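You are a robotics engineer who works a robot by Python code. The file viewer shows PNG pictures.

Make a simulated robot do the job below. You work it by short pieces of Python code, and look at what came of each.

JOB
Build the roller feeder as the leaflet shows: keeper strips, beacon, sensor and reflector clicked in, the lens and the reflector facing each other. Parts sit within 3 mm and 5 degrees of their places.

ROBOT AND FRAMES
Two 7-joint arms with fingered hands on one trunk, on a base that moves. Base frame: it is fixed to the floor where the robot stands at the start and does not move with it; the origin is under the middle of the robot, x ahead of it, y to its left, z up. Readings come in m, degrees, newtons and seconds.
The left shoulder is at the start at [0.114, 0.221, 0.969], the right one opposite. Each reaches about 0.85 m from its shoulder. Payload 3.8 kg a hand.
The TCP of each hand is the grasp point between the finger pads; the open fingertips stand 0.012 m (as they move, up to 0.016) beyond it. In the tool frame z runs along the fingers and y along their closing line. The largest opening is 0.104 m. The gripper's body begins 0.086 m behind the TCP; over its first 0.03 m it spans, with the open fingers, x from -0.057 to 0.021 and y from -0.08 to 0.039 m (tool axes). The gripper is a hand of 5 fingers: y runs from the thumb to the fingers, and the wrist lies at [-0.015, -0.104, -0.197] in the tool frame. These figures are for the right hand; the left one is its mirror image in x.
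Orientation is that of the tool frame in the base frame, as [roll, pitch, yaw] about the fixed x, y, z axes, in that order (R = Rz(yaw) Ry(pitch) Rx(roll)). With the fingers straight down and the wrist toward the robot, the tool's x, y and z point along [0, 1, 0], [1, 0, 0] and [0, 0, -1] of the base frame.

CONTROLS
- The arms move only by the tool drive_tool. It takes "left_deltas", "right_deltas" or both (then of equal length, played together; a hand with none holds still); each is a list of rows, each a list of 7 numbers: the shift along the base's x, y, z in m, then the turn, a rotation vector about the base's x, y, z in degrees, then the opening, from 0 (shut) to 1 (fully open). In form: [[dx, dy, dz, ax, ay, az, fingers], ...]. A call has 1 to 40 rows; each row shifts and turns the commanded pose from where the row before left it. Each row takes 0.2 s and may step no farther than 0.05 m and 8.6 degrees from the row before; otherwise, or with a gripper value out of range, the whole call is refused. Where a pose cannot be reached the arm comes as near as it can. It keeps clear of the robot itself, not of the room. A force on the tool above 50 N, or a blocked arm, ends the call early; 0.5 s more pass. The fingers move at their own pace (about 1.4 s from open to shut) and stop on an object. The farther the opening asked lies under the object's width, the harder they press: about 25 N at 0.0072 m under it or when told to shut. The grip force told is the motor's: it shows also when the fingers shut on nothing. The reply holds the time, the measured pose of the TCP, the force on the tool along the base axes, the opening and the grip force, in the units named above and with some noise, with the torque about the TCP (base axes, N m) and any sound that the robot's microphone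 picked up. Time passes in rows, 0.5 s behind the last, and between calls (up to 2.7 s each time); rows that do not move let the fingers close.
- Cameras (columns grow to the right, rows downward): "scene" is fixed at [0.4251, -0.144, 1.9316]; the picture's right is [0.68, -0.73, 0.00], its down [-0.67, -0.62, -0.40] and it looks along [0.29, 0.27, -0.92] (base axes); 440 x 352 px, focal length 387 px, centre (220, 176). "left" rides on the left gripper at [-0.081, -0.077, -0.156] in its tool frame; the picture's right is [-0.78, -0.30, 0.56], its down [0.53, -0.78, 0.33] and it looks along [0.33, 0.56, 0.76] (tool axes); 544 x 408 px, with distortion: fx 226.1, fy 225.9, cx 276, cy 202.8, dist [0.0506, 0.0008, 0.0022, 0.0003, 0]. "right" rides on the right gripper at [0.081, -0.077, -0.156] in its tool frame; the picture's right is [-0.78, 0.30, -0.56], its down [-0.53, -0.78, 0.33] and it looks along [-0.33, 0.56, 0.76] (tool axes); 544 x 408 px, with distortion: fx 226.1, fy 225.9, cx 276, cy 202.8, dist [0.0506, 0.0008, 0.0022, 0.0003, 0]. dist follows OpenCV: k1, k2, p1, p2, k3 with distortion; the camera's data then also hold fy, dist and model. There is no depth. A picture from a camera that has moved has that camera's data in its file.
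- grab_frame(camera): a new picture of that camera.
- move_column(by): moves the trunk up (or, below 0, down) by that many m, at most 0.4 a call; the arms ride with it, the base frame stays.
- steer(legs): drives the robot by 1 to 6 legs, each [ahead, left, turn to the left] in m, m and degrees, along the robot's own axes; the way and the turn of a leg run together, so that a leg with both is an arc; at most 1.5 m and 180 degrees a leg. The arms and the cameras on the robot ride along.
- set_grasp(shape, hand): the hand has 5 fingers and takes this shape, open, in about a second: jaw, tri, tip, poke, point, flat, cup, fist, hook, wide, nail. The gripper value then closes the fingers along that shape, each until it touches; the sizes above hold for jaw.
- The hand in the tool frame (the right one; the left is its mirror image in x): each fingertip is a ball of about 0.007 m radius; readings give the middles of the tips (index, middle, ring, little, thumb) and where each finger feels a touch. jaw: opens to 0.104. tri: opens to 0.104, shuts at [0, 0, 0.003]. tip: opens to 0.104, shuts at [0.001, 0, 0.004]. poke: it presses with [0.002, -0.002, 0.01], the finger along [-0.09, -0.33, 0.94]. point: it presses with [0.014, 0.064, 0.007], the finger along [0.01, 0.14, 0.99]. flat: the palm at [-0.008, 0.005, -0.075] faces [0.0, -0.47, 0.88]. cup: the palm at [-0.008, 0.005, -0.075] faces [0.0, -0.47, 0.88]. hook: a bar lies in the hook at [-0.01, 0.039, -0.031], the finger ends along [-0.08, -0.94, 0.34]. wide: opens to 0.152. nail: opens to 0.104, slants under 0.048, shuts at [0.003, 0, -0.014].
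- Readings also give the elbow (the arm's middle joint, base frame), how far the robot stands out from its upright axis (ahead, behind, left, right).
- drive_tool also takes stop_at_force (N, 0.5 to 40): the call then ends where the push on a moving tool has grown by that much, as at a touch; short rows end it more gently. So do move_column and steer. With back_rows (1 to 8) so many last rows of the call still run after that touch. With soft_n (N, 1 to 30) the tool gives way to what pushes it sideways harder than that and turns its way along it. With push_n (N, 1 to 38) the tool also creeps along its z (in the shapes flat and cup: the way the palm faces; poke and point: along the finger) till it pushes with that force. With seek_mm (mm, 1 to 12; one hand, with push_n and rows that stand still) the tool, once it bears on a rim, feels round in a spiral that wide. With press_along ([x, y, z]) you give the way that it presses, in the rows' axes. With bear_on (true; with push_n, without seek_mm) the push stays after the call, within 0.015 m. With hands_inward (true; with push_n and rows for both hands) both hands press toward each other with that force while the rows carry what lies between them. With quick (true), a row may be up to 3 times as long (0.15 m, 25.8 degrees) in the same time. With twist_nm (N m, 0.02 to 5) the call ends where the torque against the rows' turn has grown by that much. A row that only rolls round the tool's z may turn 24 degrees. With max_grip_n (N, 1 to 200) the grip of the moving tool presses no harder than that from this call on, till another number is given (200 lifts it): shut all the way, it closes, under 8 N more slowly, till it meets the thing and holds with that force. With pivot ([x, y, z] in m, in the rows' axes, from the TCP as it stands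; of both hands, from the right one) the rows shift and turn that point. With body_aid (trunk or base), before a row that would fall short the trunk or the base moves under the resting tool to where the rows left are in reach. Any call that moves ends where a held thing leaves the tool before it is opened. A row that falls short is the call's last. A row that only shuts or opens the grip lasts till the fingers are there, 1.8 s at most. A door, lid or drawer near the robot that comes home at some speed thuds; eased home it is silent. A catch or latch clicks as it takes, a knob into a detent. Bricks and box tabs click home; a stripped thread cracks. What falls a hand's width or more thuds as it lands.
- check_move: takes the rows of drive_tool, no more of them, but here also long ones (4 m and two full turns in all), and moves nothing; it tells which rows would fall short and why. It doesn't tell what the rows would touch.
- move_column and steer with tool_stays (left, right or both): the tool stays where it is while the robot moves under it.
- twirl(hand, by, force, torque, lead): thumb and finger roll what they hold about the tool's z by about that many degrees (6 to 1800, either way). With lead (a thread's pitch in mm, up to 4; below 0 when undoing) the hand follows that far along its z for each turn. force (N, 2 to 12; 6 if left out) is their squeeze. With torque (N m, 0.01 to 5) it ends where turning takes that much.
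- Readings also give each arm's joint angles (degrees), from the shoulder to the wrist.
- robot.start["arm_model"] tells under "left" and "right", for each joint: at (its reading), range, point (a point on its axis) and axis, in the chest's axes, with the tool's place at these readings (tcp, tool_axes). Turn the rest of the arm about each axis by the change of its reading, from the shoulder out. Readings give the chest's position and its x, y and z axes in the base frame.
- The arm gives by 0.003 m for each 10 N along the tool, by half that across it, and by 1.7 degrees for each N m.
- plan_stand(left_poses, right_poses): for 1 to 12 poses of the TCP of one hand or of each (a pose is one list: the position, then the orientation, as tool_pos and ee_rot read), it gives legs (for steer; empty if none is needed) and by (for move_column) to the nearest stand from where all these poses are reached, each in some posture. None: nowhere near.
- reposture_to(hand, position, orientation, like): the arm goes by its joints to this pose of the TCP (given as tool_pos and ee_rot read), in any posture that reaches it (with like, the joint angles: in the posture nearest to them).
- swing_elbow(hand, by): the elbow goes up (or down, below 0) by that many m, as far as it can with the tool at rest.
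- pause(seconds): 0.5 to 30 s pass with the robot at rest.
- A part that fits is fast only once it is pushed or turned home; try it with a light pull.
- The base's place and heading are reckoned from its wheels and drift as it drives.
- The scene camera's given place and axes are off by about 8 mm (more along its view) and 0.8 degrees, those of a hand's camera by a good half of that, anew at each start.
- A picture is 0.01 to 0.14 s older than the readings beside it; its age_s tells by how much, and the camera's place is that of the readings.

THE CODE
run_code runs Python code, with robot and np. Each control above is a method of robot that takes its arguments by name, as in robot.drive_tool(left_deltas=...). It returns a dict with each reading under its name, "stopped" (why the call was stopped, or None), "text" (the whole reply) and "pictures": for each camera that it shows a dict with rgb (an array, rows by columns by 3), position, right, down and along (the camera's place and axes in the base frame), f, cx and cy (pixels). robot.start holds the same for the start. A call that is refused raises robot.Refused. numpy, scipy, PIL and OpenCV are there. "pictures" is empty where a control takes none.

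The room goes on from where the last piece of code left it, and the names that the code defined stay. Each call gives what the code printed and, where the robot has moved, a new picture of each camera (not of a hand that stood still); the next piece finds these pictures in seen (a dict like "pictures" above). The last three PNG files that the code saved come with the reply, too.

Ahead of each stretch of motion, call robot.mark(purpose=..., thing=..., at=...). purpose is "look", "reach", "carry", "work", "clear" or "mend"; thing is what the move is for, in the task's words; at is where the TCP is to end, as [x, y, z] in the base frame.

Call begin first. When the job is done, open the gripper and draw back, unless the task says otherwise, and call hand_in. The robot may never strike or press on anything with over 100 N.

Request:
begin()

```text
The code runs in /workdir/runs/start0.
clock: 0.0
left_tool_pos: [0.5305, 0.2766, 1.166]
left_ee_rot: [180.0, 0.1, 89.9]
left_wrist_force: [-0.7, 0.2, -0.1]
left_wrist_torque: [0.04, 0.02, 0.01]
left_width: 0.1038
left_grasp_force: 0.1
left_shape: jaw
left_fingertips: [[-0.0068, 0.0584, 0.0026], [0.0113, 0.0592, 0.0034], [0.0278, 0.0604, -0.0005], [0.0433, 0.057, -0.0185], [0.0002, -0.0586, 0.0015]]
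left_joint angles: [142.4, 47.9, -59.2, 81.9, 81.5, -115.2, 31.0]
left_elbow: [0.2923, 0.4215, 1.0899]
right_tool_pos: [0.4753, -0.1457, 1.2085]
right_ee_rot: [180.0, 0.0, 90.0]
right_wrist_force: [-0.4, -0.8, -0.1]
right_wrist_torque: [-0.03, 0.0, -0.01]
right_width: 0.1034
right_grasp_force: 0.0
right_shape: jaw
right_fingertips: [[0.0058, 0.0582, 0.0028], [-0.0115, 0.0588, 0.0046], [-0.0273, 0.0586, -0.0001], [-0.0427, 0.0563, -0.0191], [-0.0004, -0.0589, 0.0026]]
right_joint angles: [158.3, 34.7, -71.2, 81.2, -85.3, 115.2, -131.1]
right_elbow: [0.2837, -0.3632, 1.16]
trunk travel left (down, up): [-0.075, 0.381]
robot x, y, heading: [0.0017, 0.0028, -0.1]
stands out: [0.607, 0.316, 0.497, 0.441]
chest position: [0.0769, -0.0008, 0.9827]
chest axes: [[0.9295, 0.0, -0.3689], [0.0, 1.0, 0.0], [0.3689, 0.0, 0.9295]]
at 0 s; pictures: scene, right, left
```

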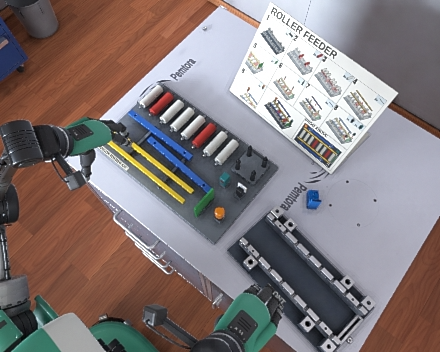

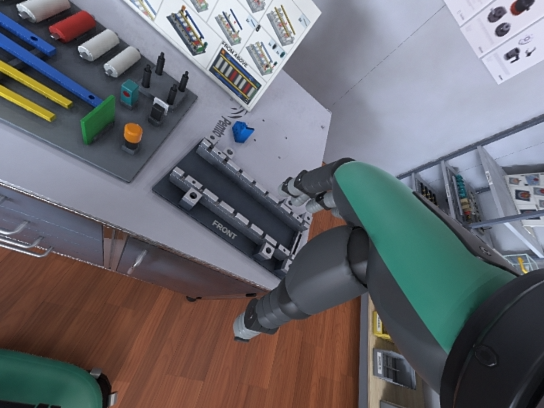

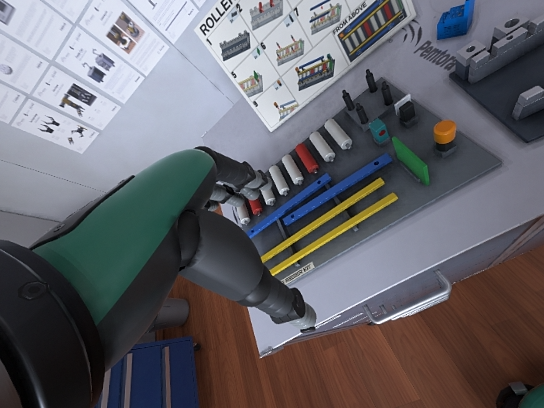

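```python
import numpy as np, cv2
from PIL import Image
print(robot.start.keys())
P=robot.start['pictures']
for k,v in P.items():
    print(k,{a:(b if a!='rgb' else b.shape) for a,b in v.items()})
print(robot.start['arm_model'])
def crop(img,x0,y0,x1,y1,s,name):
    c=Image.fromarray(img[y0:y1,x0:x1]).resize(((x1-x0)*s,(y1-y0)*s),Image.LANCZOS); c.save(name)
crop(P['scene']['rgb'],220,0,410,185,6,'a.png')
crop(P['scene']['rgb'],90,70,290,255,6,'b.png')
crop(P['scene']['rgb'],215,175,400,352,6,'c.png')
```

```text
dict_keys(['stopped', 'text', 'clock', 'left_tool_pos', 'left_ee_rot', 'left_wrist_force', 'left_wrist_torque', 'left_width', 'left_grasp_force', 'left_shape', 'left_fingertips', 'left_joint angles', 'left_elbow', 'right_tool_pos', 'right_ee_rot', 'right_wrist_force', 'right_wrist_torque', 'right_width', 'right_grasp_force', 'right_shape', 'right_fingertips', 'right_joint angles', 'right_elbow', 'trunk travel left (down, up)', 'robot x, y, heading', 'stands out', 'chest position', 'chest axes', 'pictures', 'arm_model'])
scene {'position': array([ 0.4251, -0.144 ,  1.9316]), 'right': array([ 0.6782, -0.7349,  0.    ]), 'down': array([-0.6749, -0.6228, -0.3958]), 'along': array([ 0.2909,  0.2684, -0.9183]), 'f': 386.7, 'cx': 220.0, 'cy': 176.0, 'age_s': 0.093, 'rgb': (352, 440, 3)}
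right {'position': array([ 0.399 , -0.065 ,  1.3637]), 'right': array([ 0.2966, -0.7766,  0.5559]), 'down': array([-0.7772, -0.5346, -0.332 ]), 'along': array([ 0.5549, -0.3337, -0.762 ]), 'f': 226.1, 'cx': 276.0, 'cy': 202.8, 'fy': 225.9, 'dist': array([0.0506, 0.0008, 0.0022, 0.0003, 0.    ]), 'model': 'radial', 'age_s': 0.036, 'rgb': (408, 544, 3)}
left {'position': array([0.4521, 0.1947, 1.3199]), 'right': array([-0.298 , -0.7764, -0.5554]), 'down': array([-0.7768,  0.5354, -0.3316]), 'along': array([ 0.5547,  0.3326, -0.7627]), 'f': 226.1, 'cx': 276.0, 'cy': 202.8, 'fy': 225.9, 'dist': array([0.0506, 0.0008, 0.0022, 0.0003, 0.    ]), 'model': 'radial', 'age_s': 0.042, 'rgb': (408, 544, 3)}
{'left': {'at': [142.35, 47.87, -59.17, 81.9, 81.47, -115.17, 30.99], 'range': [[-66.0, 170.0], [-23.0, 147.0], [-147.0, 147.0], [2.0, 144.0], [-164.0, 164.0], [-115.0, 115.0], [-172.0, 172.0]], 'point': [[0.0396, 0.152, 0.0002], [0.0396, 0.2211, 0.0002], [0.0754, 0.286, 0.0467], [0.1586, 0.4206, 0.1795], [0.175, 0.3958, 0.2844], [0.184, 0.2919, 0.4816], [0.231, 0.2919, 0.4529]], 'axis': [[0.0, -1.0, 0.0], [-0.792, 0.0, 0.6105], [-0.4095, -0.7416, -0.5313], [0.9121, -0.3438, -0.2232], [-0.0407, 0.4658, -0.8839], [-0.268, -0.8573, -0.4395], [-0.8539, 0.0001, 0.5205]], 'slides': [False, False, False, False, False, False, False], 'tcp': [0.3539, 0.2769, 0.3367], 'tool_axes': [[0.0, 1.0, -0.0002], [0.9295, 0.0, 0.3687], [0.3687, -0.0002, -0.9295]]}, 'right': {'at': [158.34, 34.68, -71.19, 81.19, -85.27, 115.16, -131.1], 'range': [[-66.0, 170.0], [-23.0, 147.0], [-147.0, 147.0], [2.0, 144.0], [-164.0, 164.0], [-115.0, 115.0], [-172.0, 172.0]], 'point': [[0.0396, -0.1521, 0.0001], [0.0396, -0.2211, 0.0001], [0.0661, -0.271, 0.0671], [0.1251, -0.3643, 0.2417], [0.1288, -0.3129, 0.3378],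 [0.1169, -0.1608, 0.5005], [0.1638, -0.1608, 0.4718]], 'axis': [[0.0, -1.0, 0.0], [0.9296, 0.0, -0.3687], [0.3032, -0.5691, 0.7644], [-0.9475, -0.2652, 0.1784], [-0.0535, 0.682, 0.7294], [-0.3921, 0.6574, -0.6434], [0.854, 0.0001, -0.5203]], 'slides': [False, False, False, False, False, False, False], 'tcp': [0.2867, -0.1458, 0.3556], 'tool_axes': [[0.0, 1.0, 0.0001], [0.9295, 0.0, 0.3689], [0.3689, 0.0001, -0.9295]]}}
at 0 s; pictures: a.png, b.png, c.png
```

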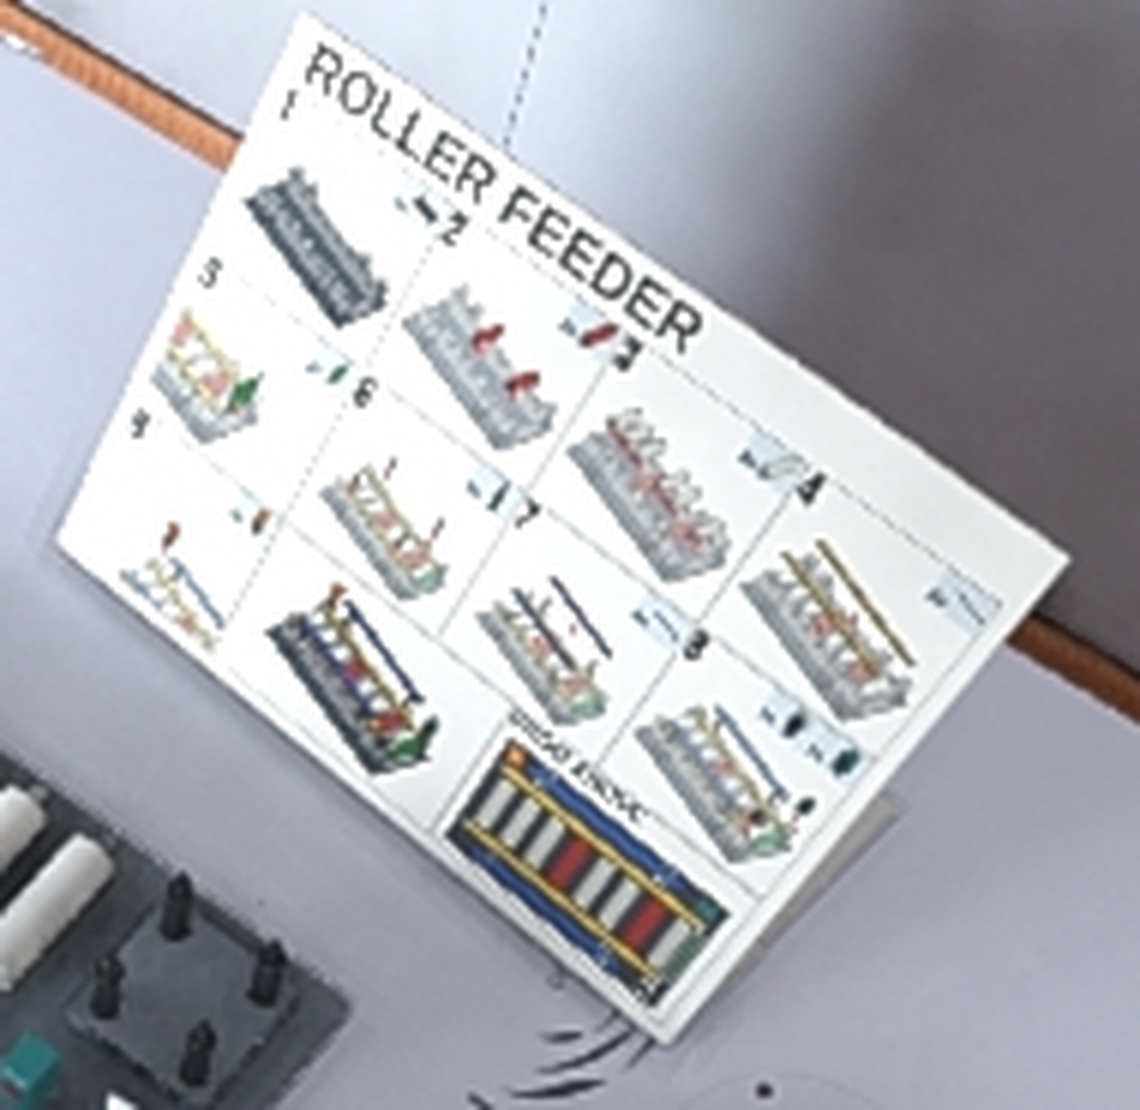

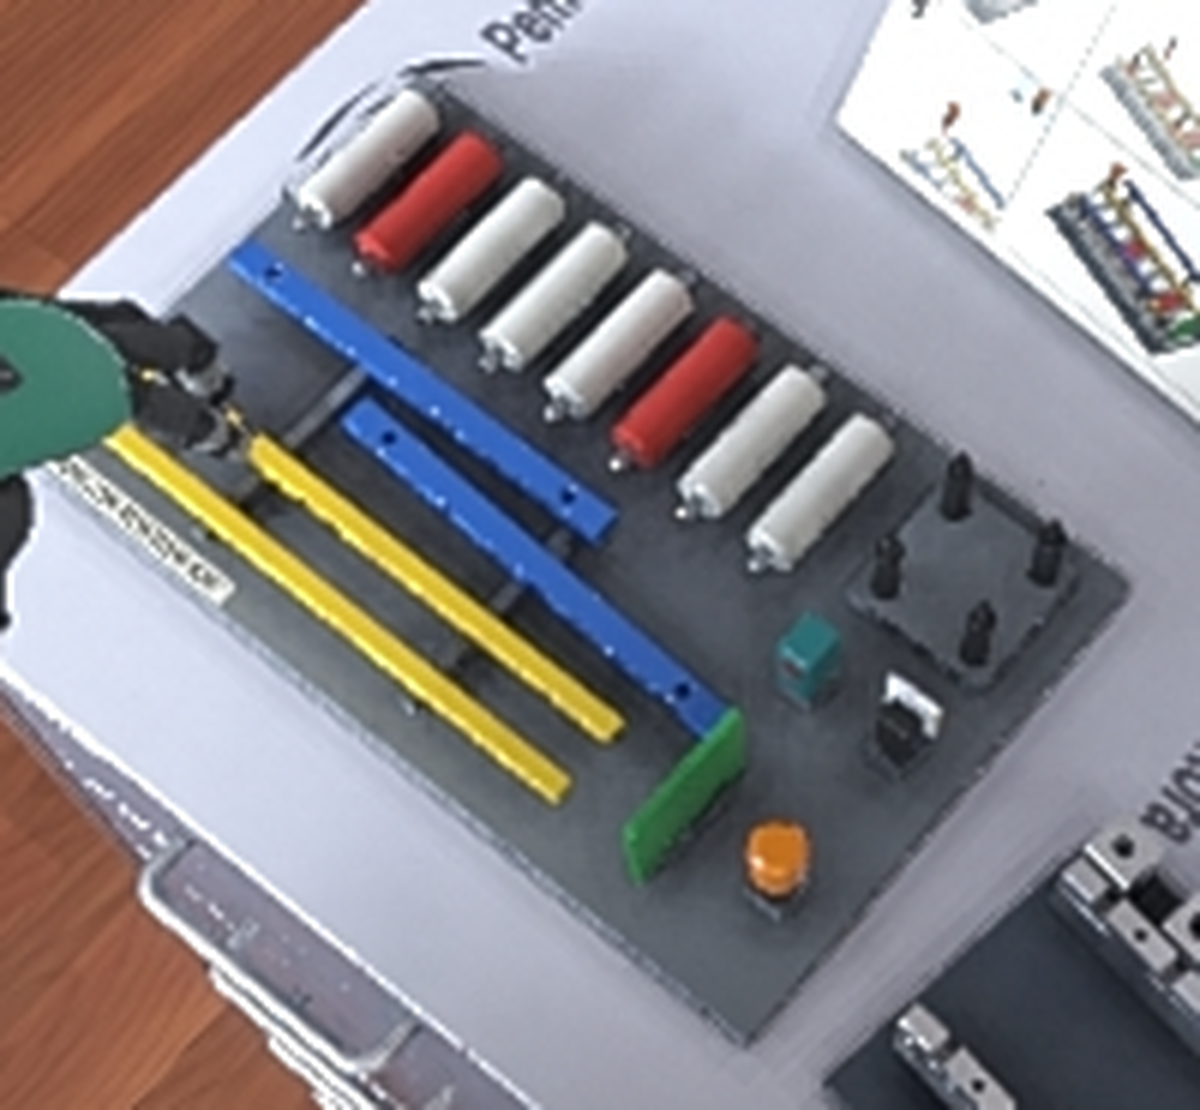

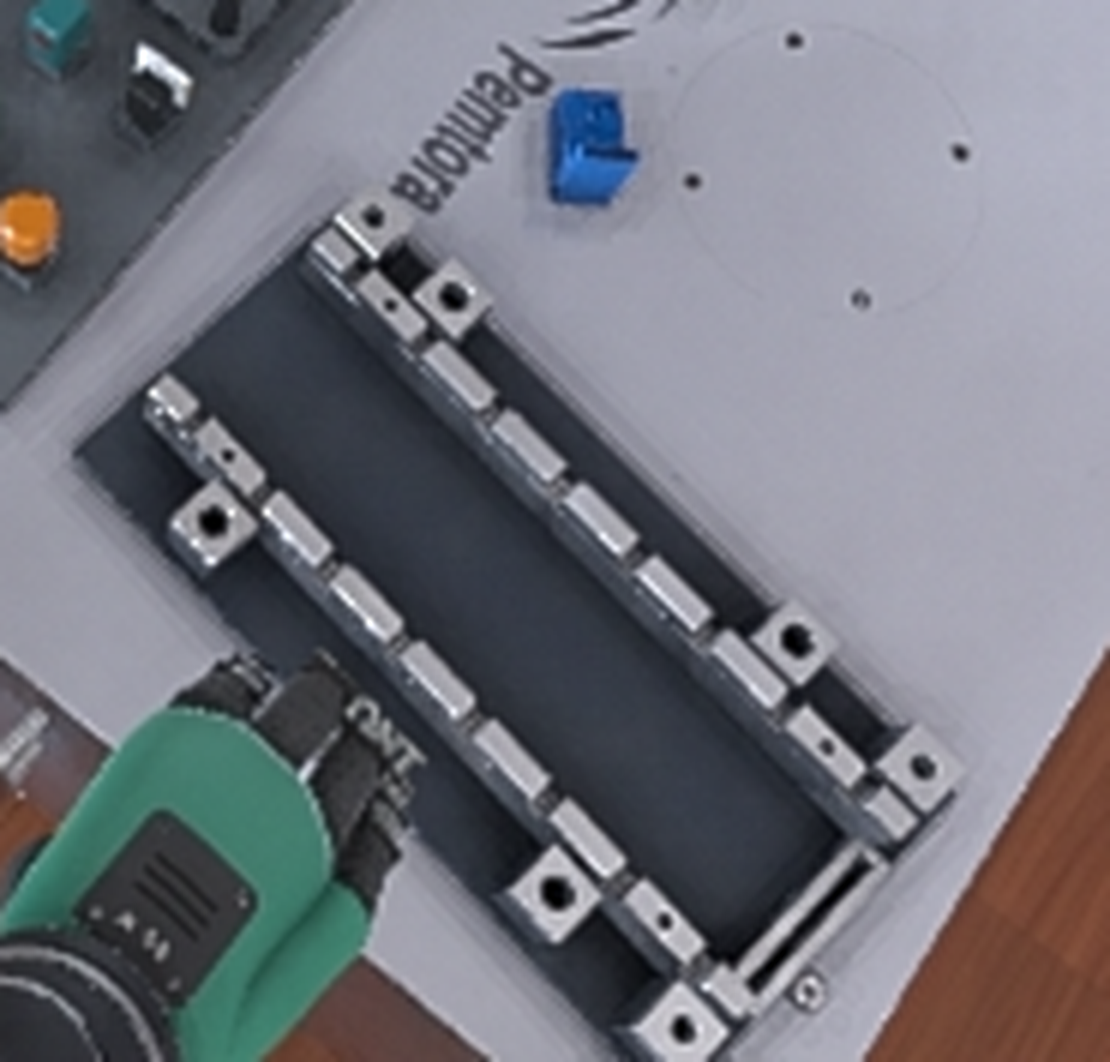

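```python
def avg(cam,n=8):
    ims=[];
    for i in range(n):
        r=robot.grab_frame(camera=cam)
        p=r['pictures'][cam]; ims.append(p['rgb'].astype(np.float32))
    q=dict(p); q['rgb']=np.clip(np.mean(ims,0),0,255).astype(np.uint8); q['f32']=np.mean(ims,0); q['std']=np.std(ims,0).mean()
    return q
S0=avg('scene');R0=avg('right');L0=avg('left')
print(S0['std'],R0['std'],L0['std'])
crop(R0['rgb'],110,0,330,130,6,'a.png')
crop(L0['rgb'],185,0,430,140,6,'b.png')
crop(R0['rgb'],60,40,330,300,5,'c.png')
r=robot.grab_frame(camera='scene'); print(r['text'])
```

```text
0.7001072 5.8263593 3.2074997
taken
at 0 s; pictures: a.png, b.png, c.png
```

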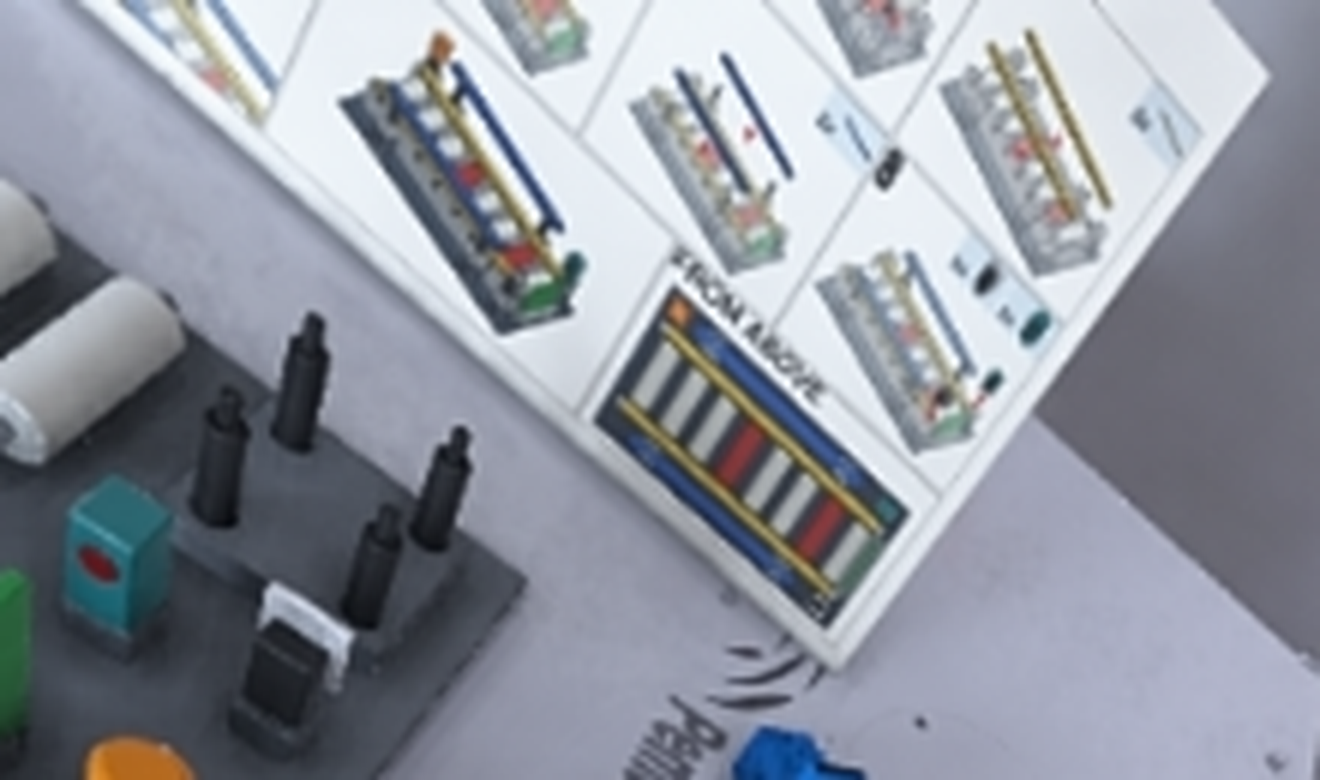

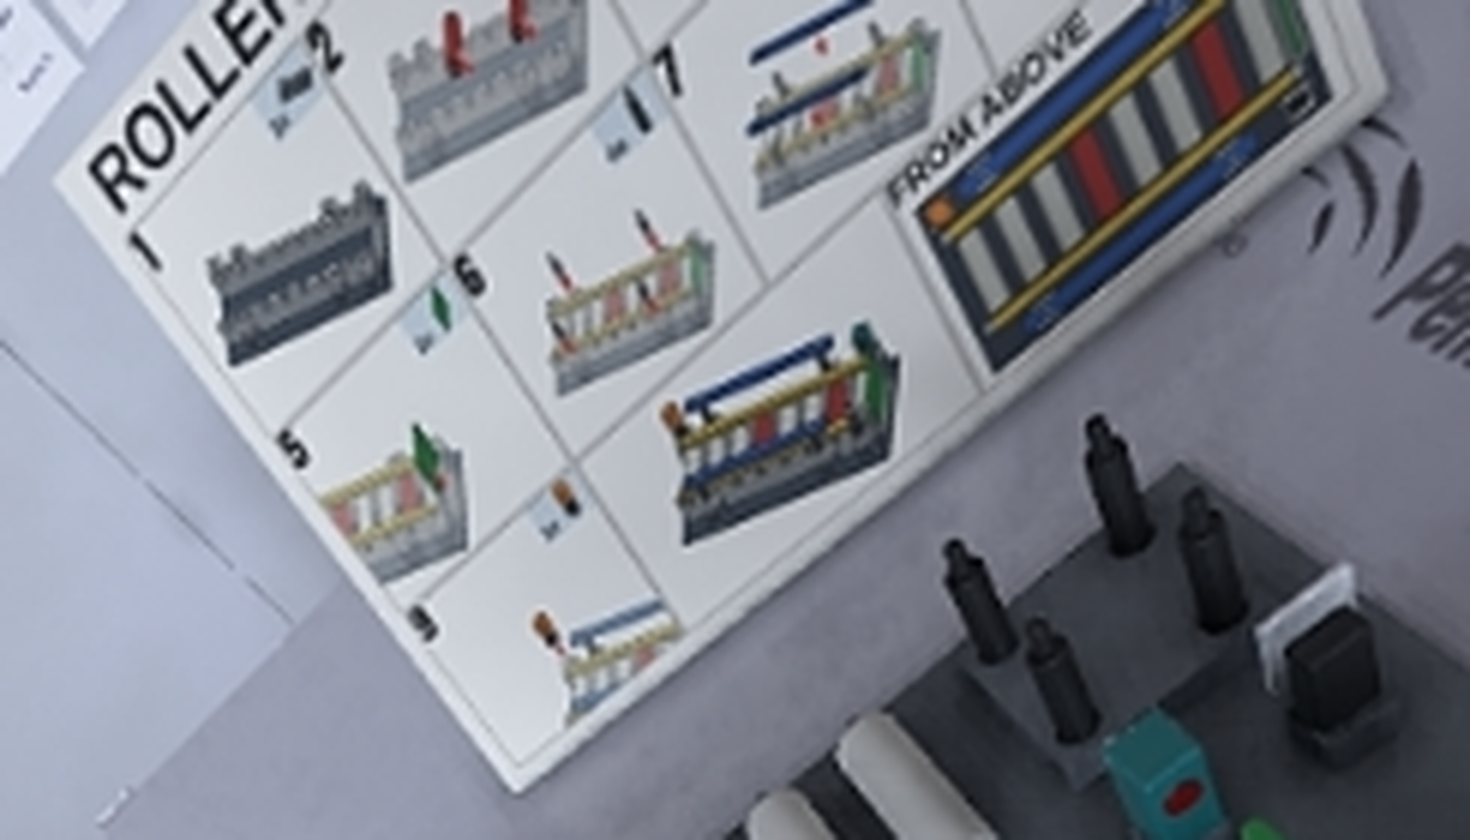

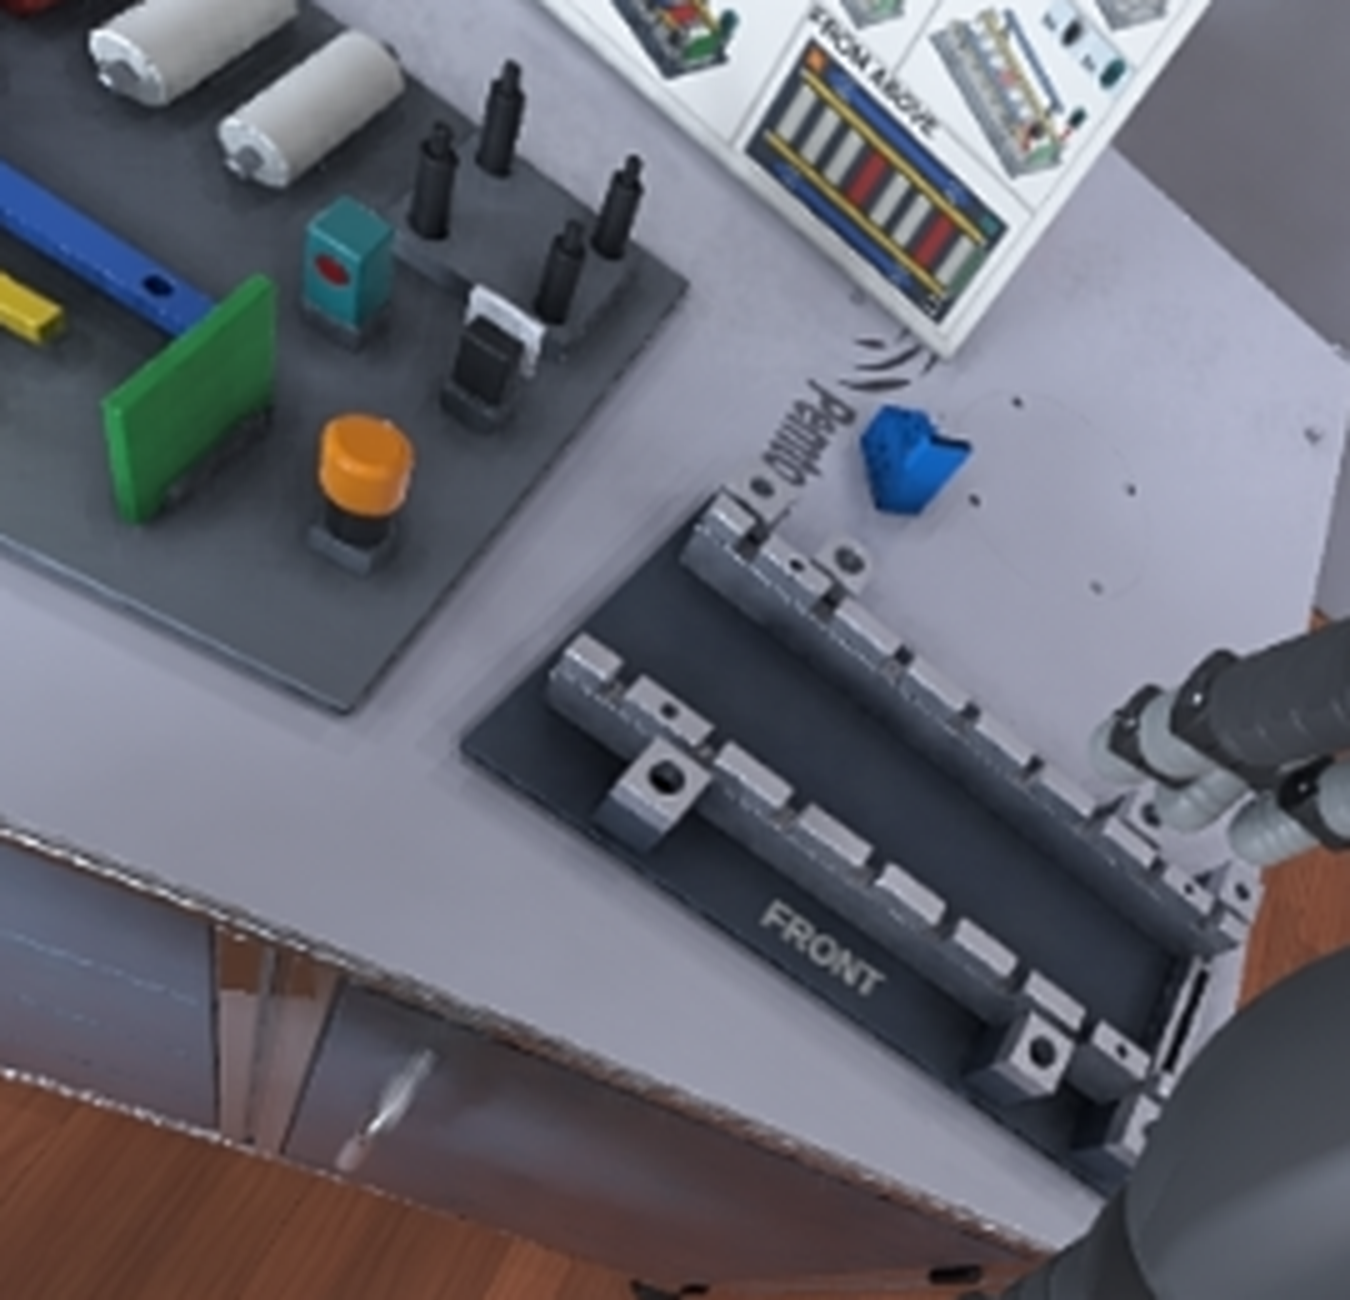

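```python
from scipy.spatial.transform import Rotation as Rot
from scipy.optimize import least_squares
def camR(p): 
    M=np.array([p['right'],p['down'],p['along']],float); U,_,Vt=np.linalg.svd(M); return U@Vt
def Kd(p):
    K=np.array([[p['f'],0,p['cx']],[0,p.get('fy',p['f']),p['cy']],[0,0,1.]]); return K,np.array(p.get('dist',np.zeros(5)),float)
def proj(p,X):
    X=np.atleast_2d(np.array(X,float)); K,d=Kd(p); c=(X-p['position'])@camR(p).T
    x=c[:,0]/c[:,2]; y=c[:,1]/c[:,2]; r2=x*x+y*y; k=1+d[0]*r2+d[1]*r2*r2+d[4]*r2**3
    xd=x*k+2*d[2]*x*y+d[3]*(r2+2*x*x); yd=y*k+d[2]*(r2+2*y*y)+2*d[3]*x*y
    return np.stack([K[0,0]*xd+K[0,2],K[1,1]*yd+K[1,2]],1)
def ray(p,uv):
    K,d=Kd(p); uv=np.array(uv,float).reshape(-1,1,2)
    n=cv2.undistortPointsIter(uv,K,d,None,None,(cv2.TERM_CRITERIA_COUNT|cv2.TERM_CRITERIA_EPS,50,1e-10)).reshape(-1,2)
    v=np.c_[n,np.ones(len(n))]@camR(p); return v/np.linalg.norm(v,axis=1,keepdims=True)
def onz(p,uv,z):
    v=ray(p,uv); t=(z-p['position'][2])/v[:,2]; return p['position']+v*t[:,None]
def tri(obs):
    A=np.zeros((3,3));b=np.zeros(3)
    for p,uv in obs:
        v=ray(p,uv)[0]; M=np.eye(3)-np.outer(v,v); A+=M;b+=M@p['position']
    X=np.linalg.solve(A,b); return X,[np.round(proj(p,X)[0]-uv,2) for p,uv in obs]
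def cc(x0,y0,s,u,v): return np.array([x0+(u+.5)/s-.5,y0+(v+.5)/s-.5])
np.set_printoptions(precision=4,suppress=True,linewidth=160)
src=np.array([cc(220,0,6,303,12),cc(220,0,6,1071,557),cc(220,0,6,668,1046),cc(220,0,6,55,543)],np.float32)
H=cv2.getPerspectiveTransform(src,np.array([[0,0],[1500,0],[1500,1060],[0,1060]],np.float32))
Image.fromarray(cv2.warpPerspective(S0['rgb'],H,(1500,1060),flags=cv2.INTER_LANCZOS4)).save('a.png')
# first triangulations
pts={'beacon top':[(S0,cc(90,70,6,777,848)),(R0,cc(60,40,5,366,448)),(L0,[445,126])],
'postsock FL':[(S0,cc(215,175,6,212,522)),(R0,cc(60,40,5,667,777))],
'postsock FR':[(S0,cc(215,175,6,555,893)),(R0,cc(60,40,5,1042,1051))],
'postsock BL':[(S0,cc(215,175,6,454,297)),(R0,cc(60,40,5,849,560))],
'beacon sock':[(S0,cc(215,175,6,373,217)),(R0,cc(60,40,5,762,487))],
'sensor sock':[(S0,cc(215,175,6,923,767)),(R0,cc(60,40,5,1241,888))],
'hole FL':[(S0,cc(215,175,6,228,456)),(R0,cc(60,40,5,669,710))],
'leaf corner':[(S0,cc(220,0,6,668,1046)),(R0,cc(60,40,5,948,358)),(L0,cc(185,0,6,1390,95))],
'tray corner':[(S0,cc(90,70,6,745,1045)),(R0,cc(60,40,5,345,712))],
'table dot':[(S0,cc(215,175,6,795,40)),(R0,cc(60,40,5,1018,402))],
'table dot2':[(S0,cc(215,175,6,960,152)),(R0,cc(60,40,5,1131,490))],
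}
for k,v in pts.items(): print(k,*tri(v))
```

```text
beacon top [0.6492 0.0641 0.9709] [array([0.54, 3.39]), array([ 0.08, -4.04]), array([-3.09,  1.89])]
postsock FL [ 0.6167 -0.0751  0.9293] [array([0.9 , 1.69]), array([-1.55, -1.93])]
postsock FR [ 0.5949 -0.2717  0.9371] [array([-0.04,  1.94]), array([-0.37, -1.98])]
postsock BL [ 0.7668 -0.0892  0.9259] [array([1.1 , 1.62]), array([-1.41, -1.75])]
beacon sock [ 0.7723 -0.0388  0.9246] [array([1.26, 1.46]), array([-1.68, -1.74])]
sensor sock [ 0.7374 -0.3542  0.9319] [array([0.27, 1.81]), array([-0.48, -1.5 ])]
hole FL [ 0.6437 -0.0613  0.9274] [array([0.99, 1.54]), array([-1.61, -1.78])]
leaf corner [ 0.9685 -0.0826  0.8952] [array([0.11, 3.88]), array([ 0.68, -1.38]), array([-4.55,  1.49])]
tray corner [0.6006 0.0371 0.8611] [array([1.22, 0.99]), array([-2.33, -1.22])]
table dot [ 1.0017 -0.1286  0.8727] [array([1.24, 1.64]), array([-1.15, -1.6 ])]
table dot2 [ 1.0058 -0.2217  0.874 ] [array([1.21, 2.03]), array([-1.04, -1.74])]
at 0 s; pictures: a.png
```

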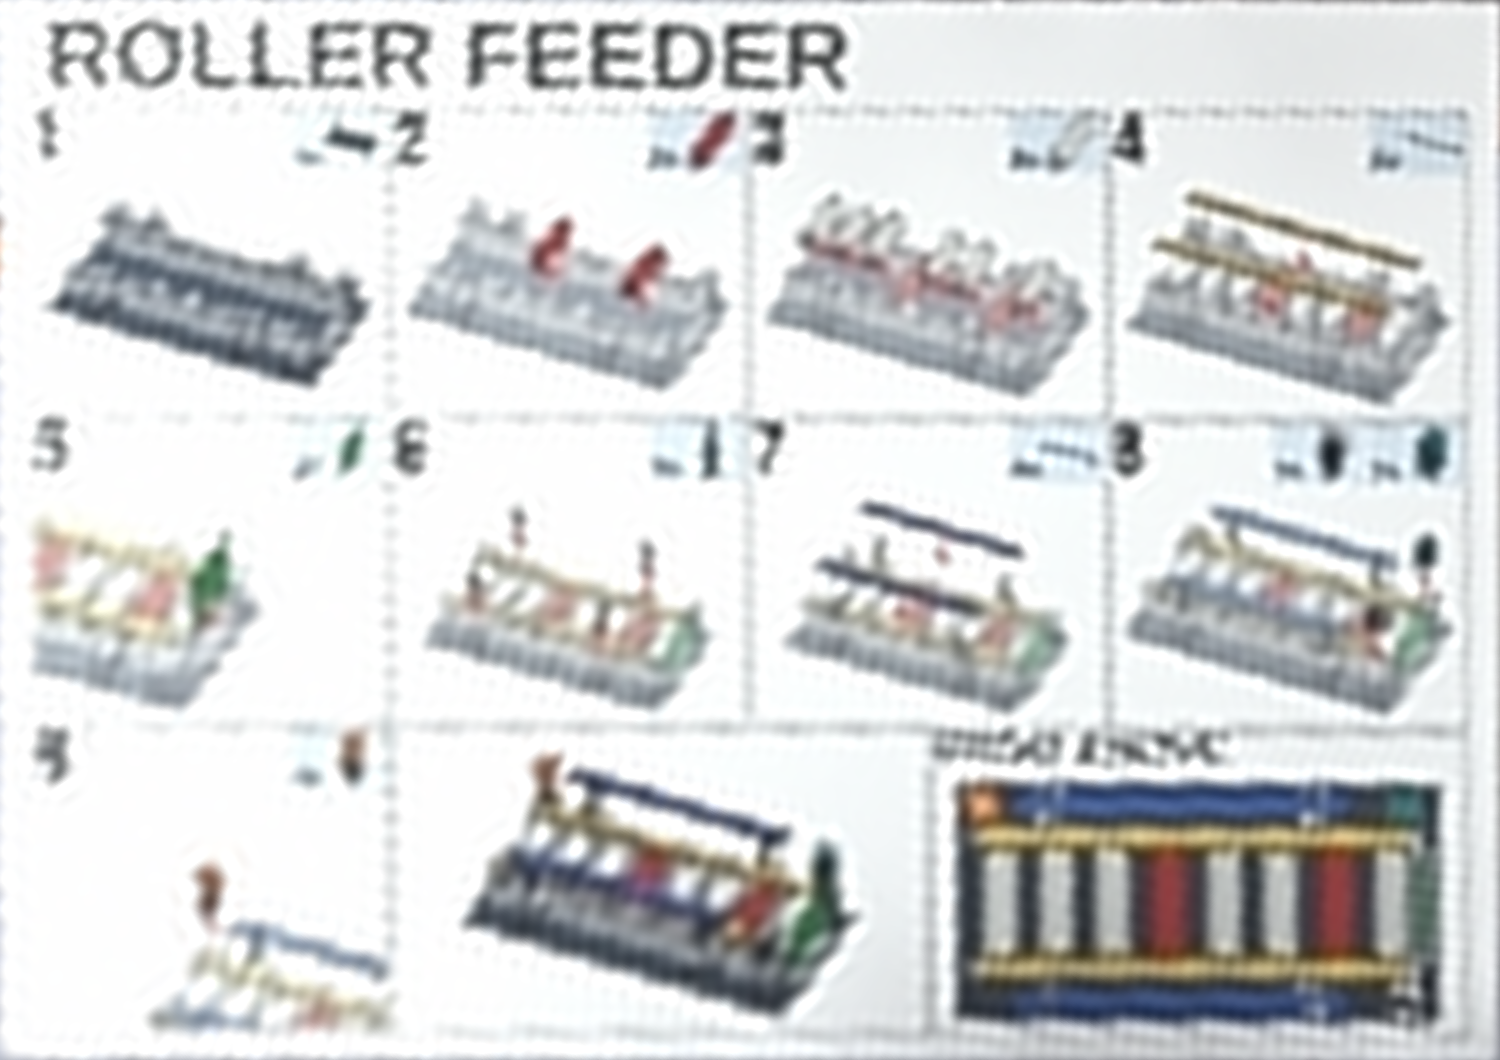

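```python
from PIL import ImageDraw
def ortho(p,xr,yr,z,res=0.0005,grid=0.02,name=None,gain=1.0):
    xs=np.arange(xr[1],xr[0],-res); ys=np.arange(yr[1],yr[0],-res)
    Y,X=np.meshgrid(ys,xs); uv=proj(p,np.c_[X.ravel(),Y.ravel(),np.full(X.size,z)]).astype(np.float32)
    im=cv2.remap(p['rgb'],uv[:,0].reshape(X.shape),uv[:,1].reshape(X.shape),cv2.INTER_CUBIC)
    im=np.clip(255*(im/255.)**(1/gain),0,255).astype(np.uint8)
    I=Image.fromarray(im); d=ImageDraw.Draw(I)
    if grid:
        for x in np.arange(np.ceil(xr[0]/grid)*grid,xr[1],grid):
            r=(xr[1]-x)/res; d.line([(0,r),(8,r)],fill=(255,255,0)); d.text((10,r-5),'%.3f'%x,fill=(255,255,0))
        for y in np.arange(np.ceil(yr[0]/grid)*grid,yr[1],grid):
            c=(yr[1]-y)/res; d.line([(c,0),(c,8)],fill=(255,255,0)); d.text((c-14,10),'%.3f'%y,fill=(255,255,0))
    if name: I.save(name)
    return I
ortho(S0,(0.5,0.98),(-0.02,0.58),0.89,0.0004,name='a.png')
ortho(S0,(0.5,0.9),(-0.45,0.05),0.93,0.0004,name='b.png')
crop(L0['rgb'],225,60,510,300,5,'c.png')
```

```text
at 0 s; pictures: a.png, b.png, c.png
```

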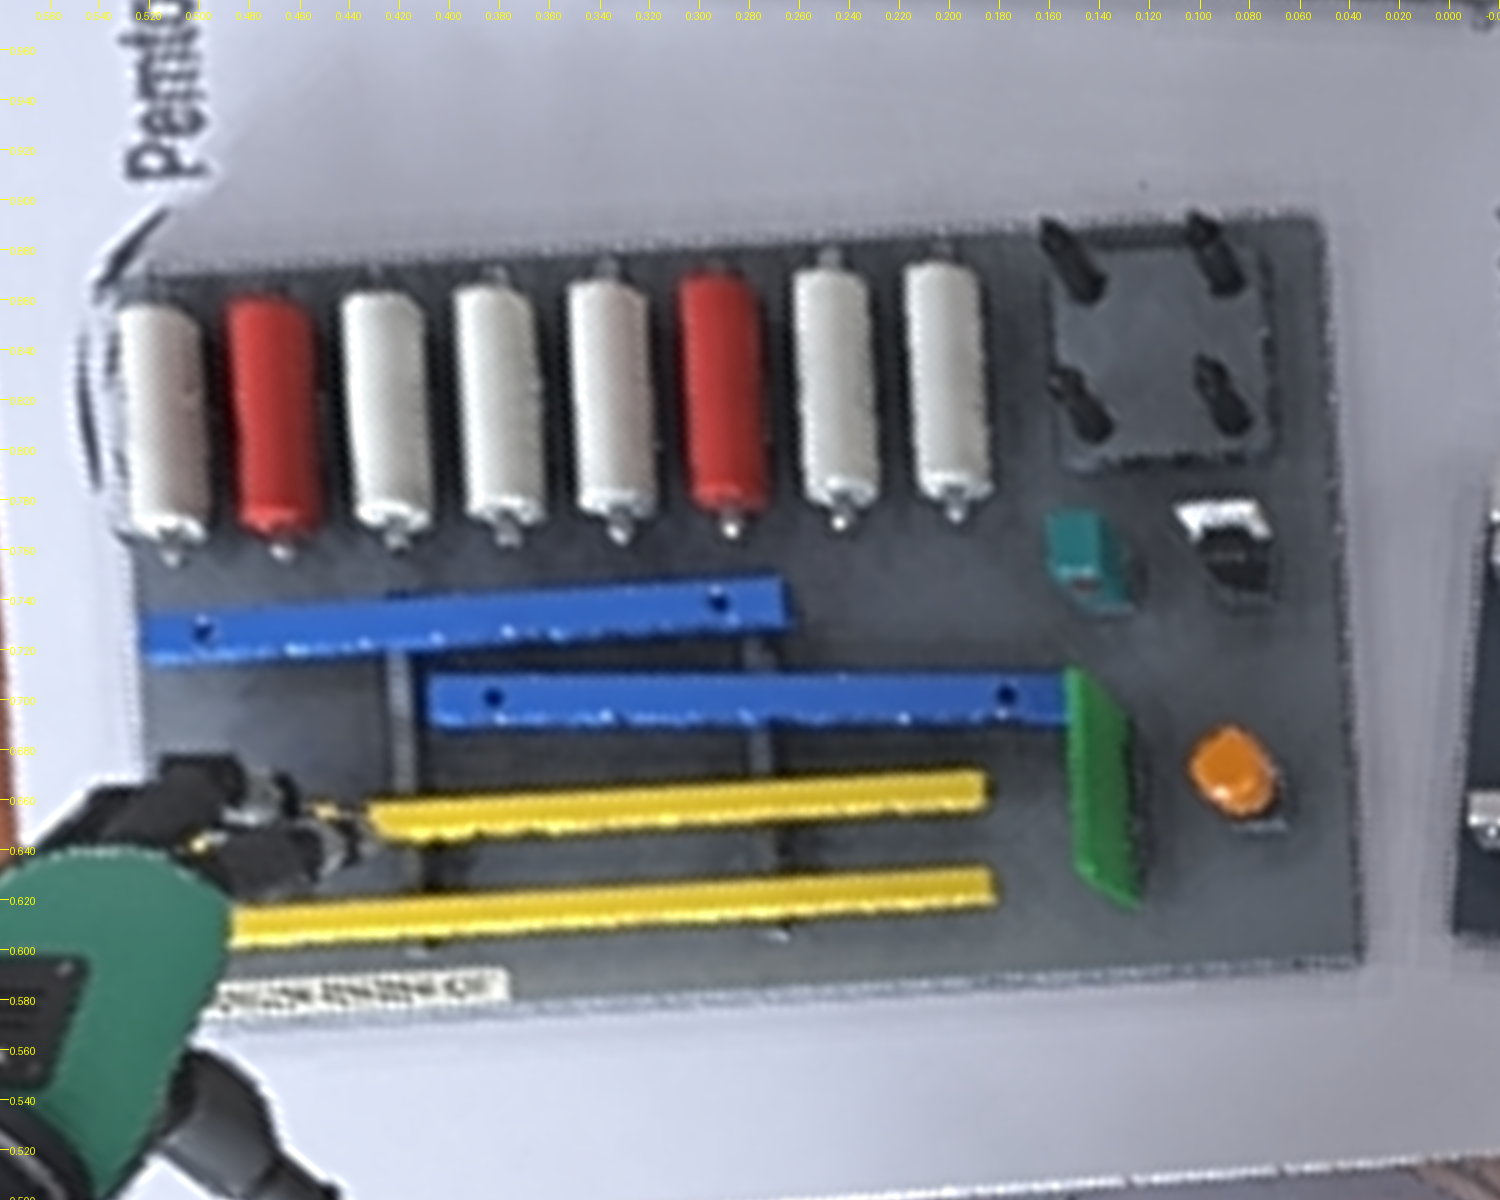

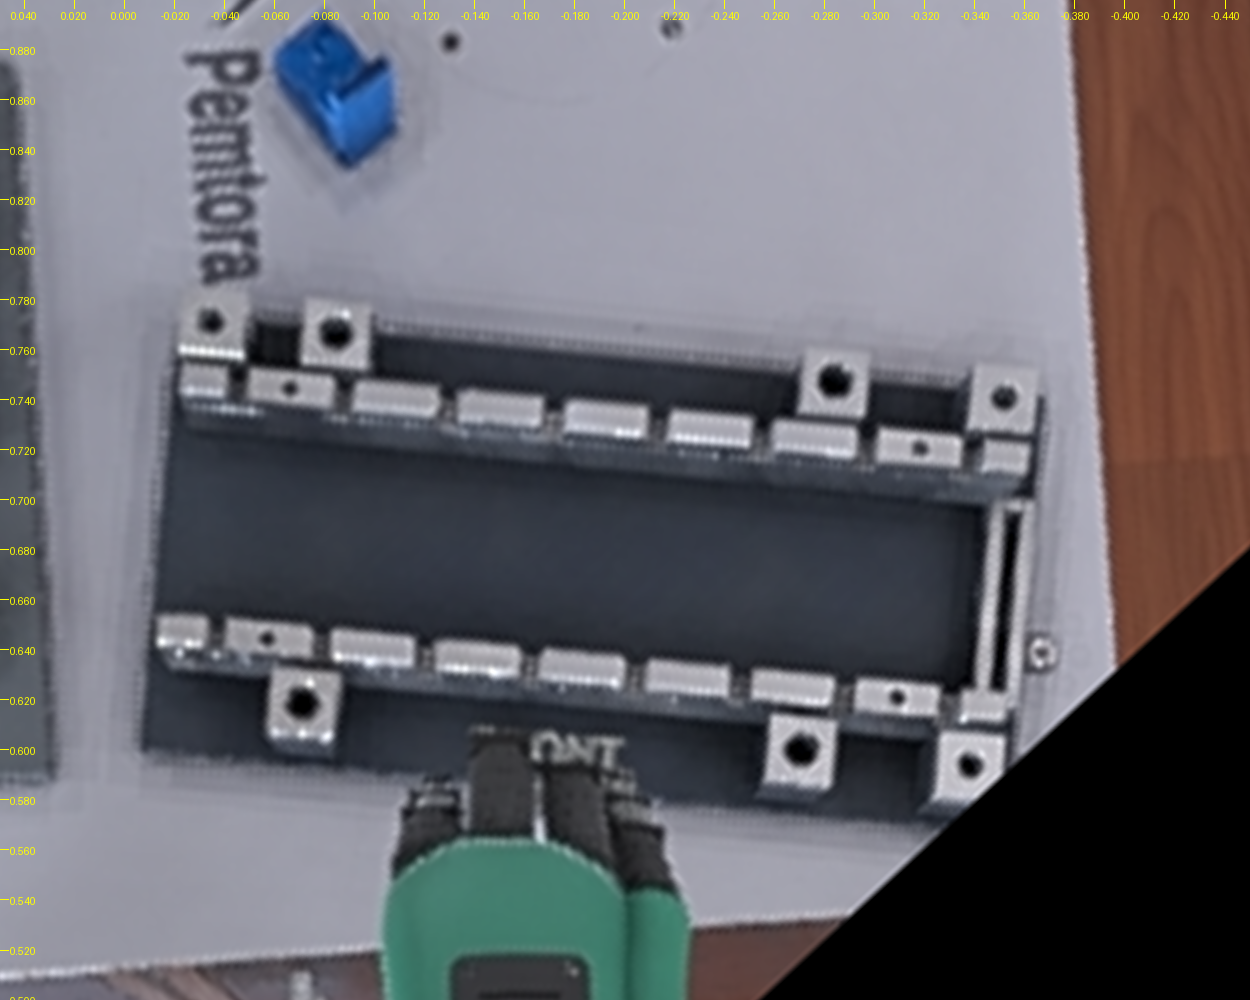

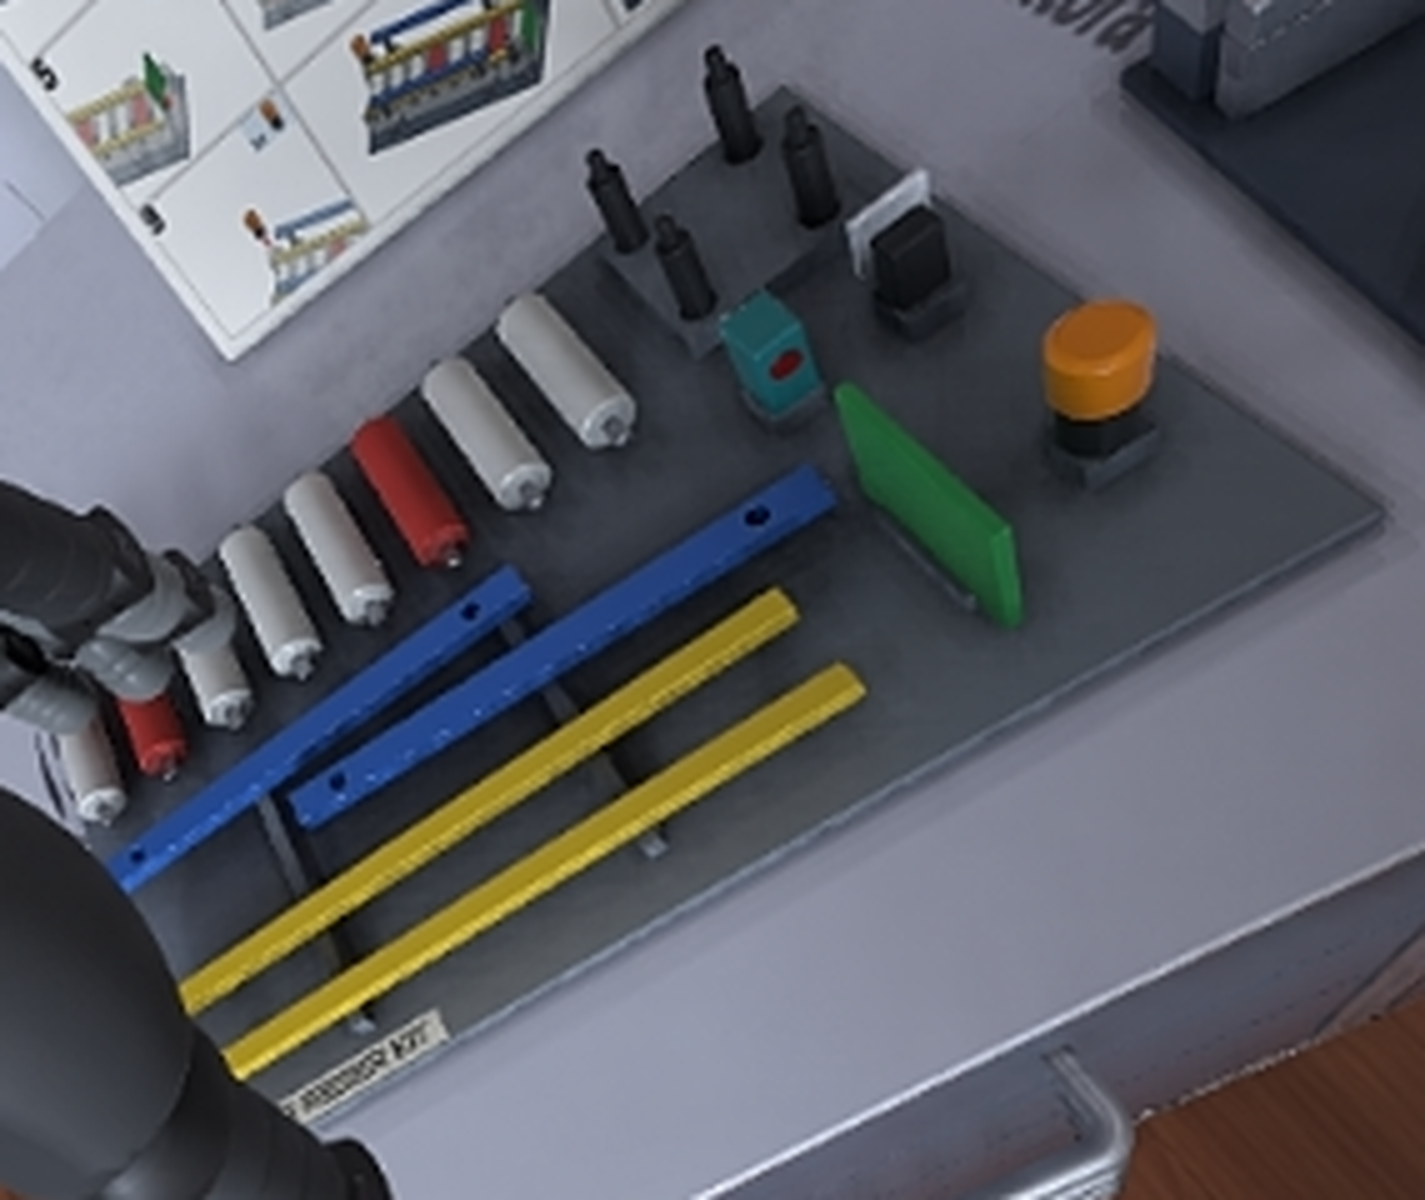

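```python
for i in range(4):
    r=robot.grab_frame(camera='right'); p=r['pictures']['right']; print(p['position'],p['along'],list(r.keys()))
crop(S0['rgb'],0,170,260,352,5,'a.png')
crop(R0['rgb'],0,170,320,408,4,'b.png')
crop(L0['rgb'],220,200,544,408,4,'c.png')
def pose(p,yaw): return list(p)+[180,0,yaw]
# yaw 90: tool y = +X ; yaw 180: tool y = +Y ; yaw 0: tool y = -Y
sets={
'right all':dict(right_poses=[pose([0.81,0.51,0.90],183),pose([0.83,0.2,0.90],183),pose([0.665,-0.335,0.93],175),pose([0.695,-0.04,0.93],175),pose([0.62,0.345,0.9],93),pose([0.735,0.39,0.9],93),pose([0.87,0.09,0.92],93),pose([0.74,-0.352,0.96],85),pose([0.594,-0.338,0.96],85),pose([0.61,-0.17,1.05],85)]),
'both':dict(left_poses=[pose([0.81,0.51,0.90],3),pose([0.82,0.38,0.90],3),pose([0.695,-0.04,0.93],-5),pose([0.68,-0.165,0.93],-5)],right_poses=[pose([0.825,0.335,0.90],183),pose([0.665,-0.335,0.93],175),pose([0.62,0.345,0.9],93),pose([0.735,0.39,0.9],93),pose([0.87,0.09,0.92],93),pose([0.74,-0.352,0.96],85),pose([0.594,-0.338,0.96],85),pose([0.61,-0.17,1.05],85)]),
'left all':dict(left_poses=[pose([0.81,0.51,0.90],3),pose([0.83,0.2,0.90],3),pose([0.665,-0.335,0.93],-5),pose([0.695,-0.04,0.93],-5),pose([0.62,0.345,0.9],93),pose([0.735,0.39,0.9],93),pose([0.87,0.09,0.92],93),pose([0.74,-0.352,0.96],85),pose([0.594,-0.338,0.96],85),pose([0.61,-0.17,1.05],85)]),
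}
for k,v in sets.items():
    r=robot.plan_stand(**v); print(k,r['text'])
```

```text
[ 0.399  -0.065   1.3637] [ 0.5549 -0.3337 -0.762 ] ['stopped', 'text', 'taken', 'pictures']
[ 0.399  -0.065   1.3637] [ 0.5549 -0.3337 -0.762 ] ['stopped', 'text', 'taken', 'pictures']
[ 0.399  -0.065   1.3637] [ 0.5549 -0.3337 -0.762 ] ['stopped', 'text', 'taken', 'pictures']
[ 0.399  -0.065   1.3637] [ 0.5549 -0.3337 -0.762 ] ['stopped', 'text', 'taken', 'pictures']
right all legs: None
by: None
both legs: None
by: None
left all legs: None
by: None
at 0 s; pictures: scene, a.png, b.png, c.png
```

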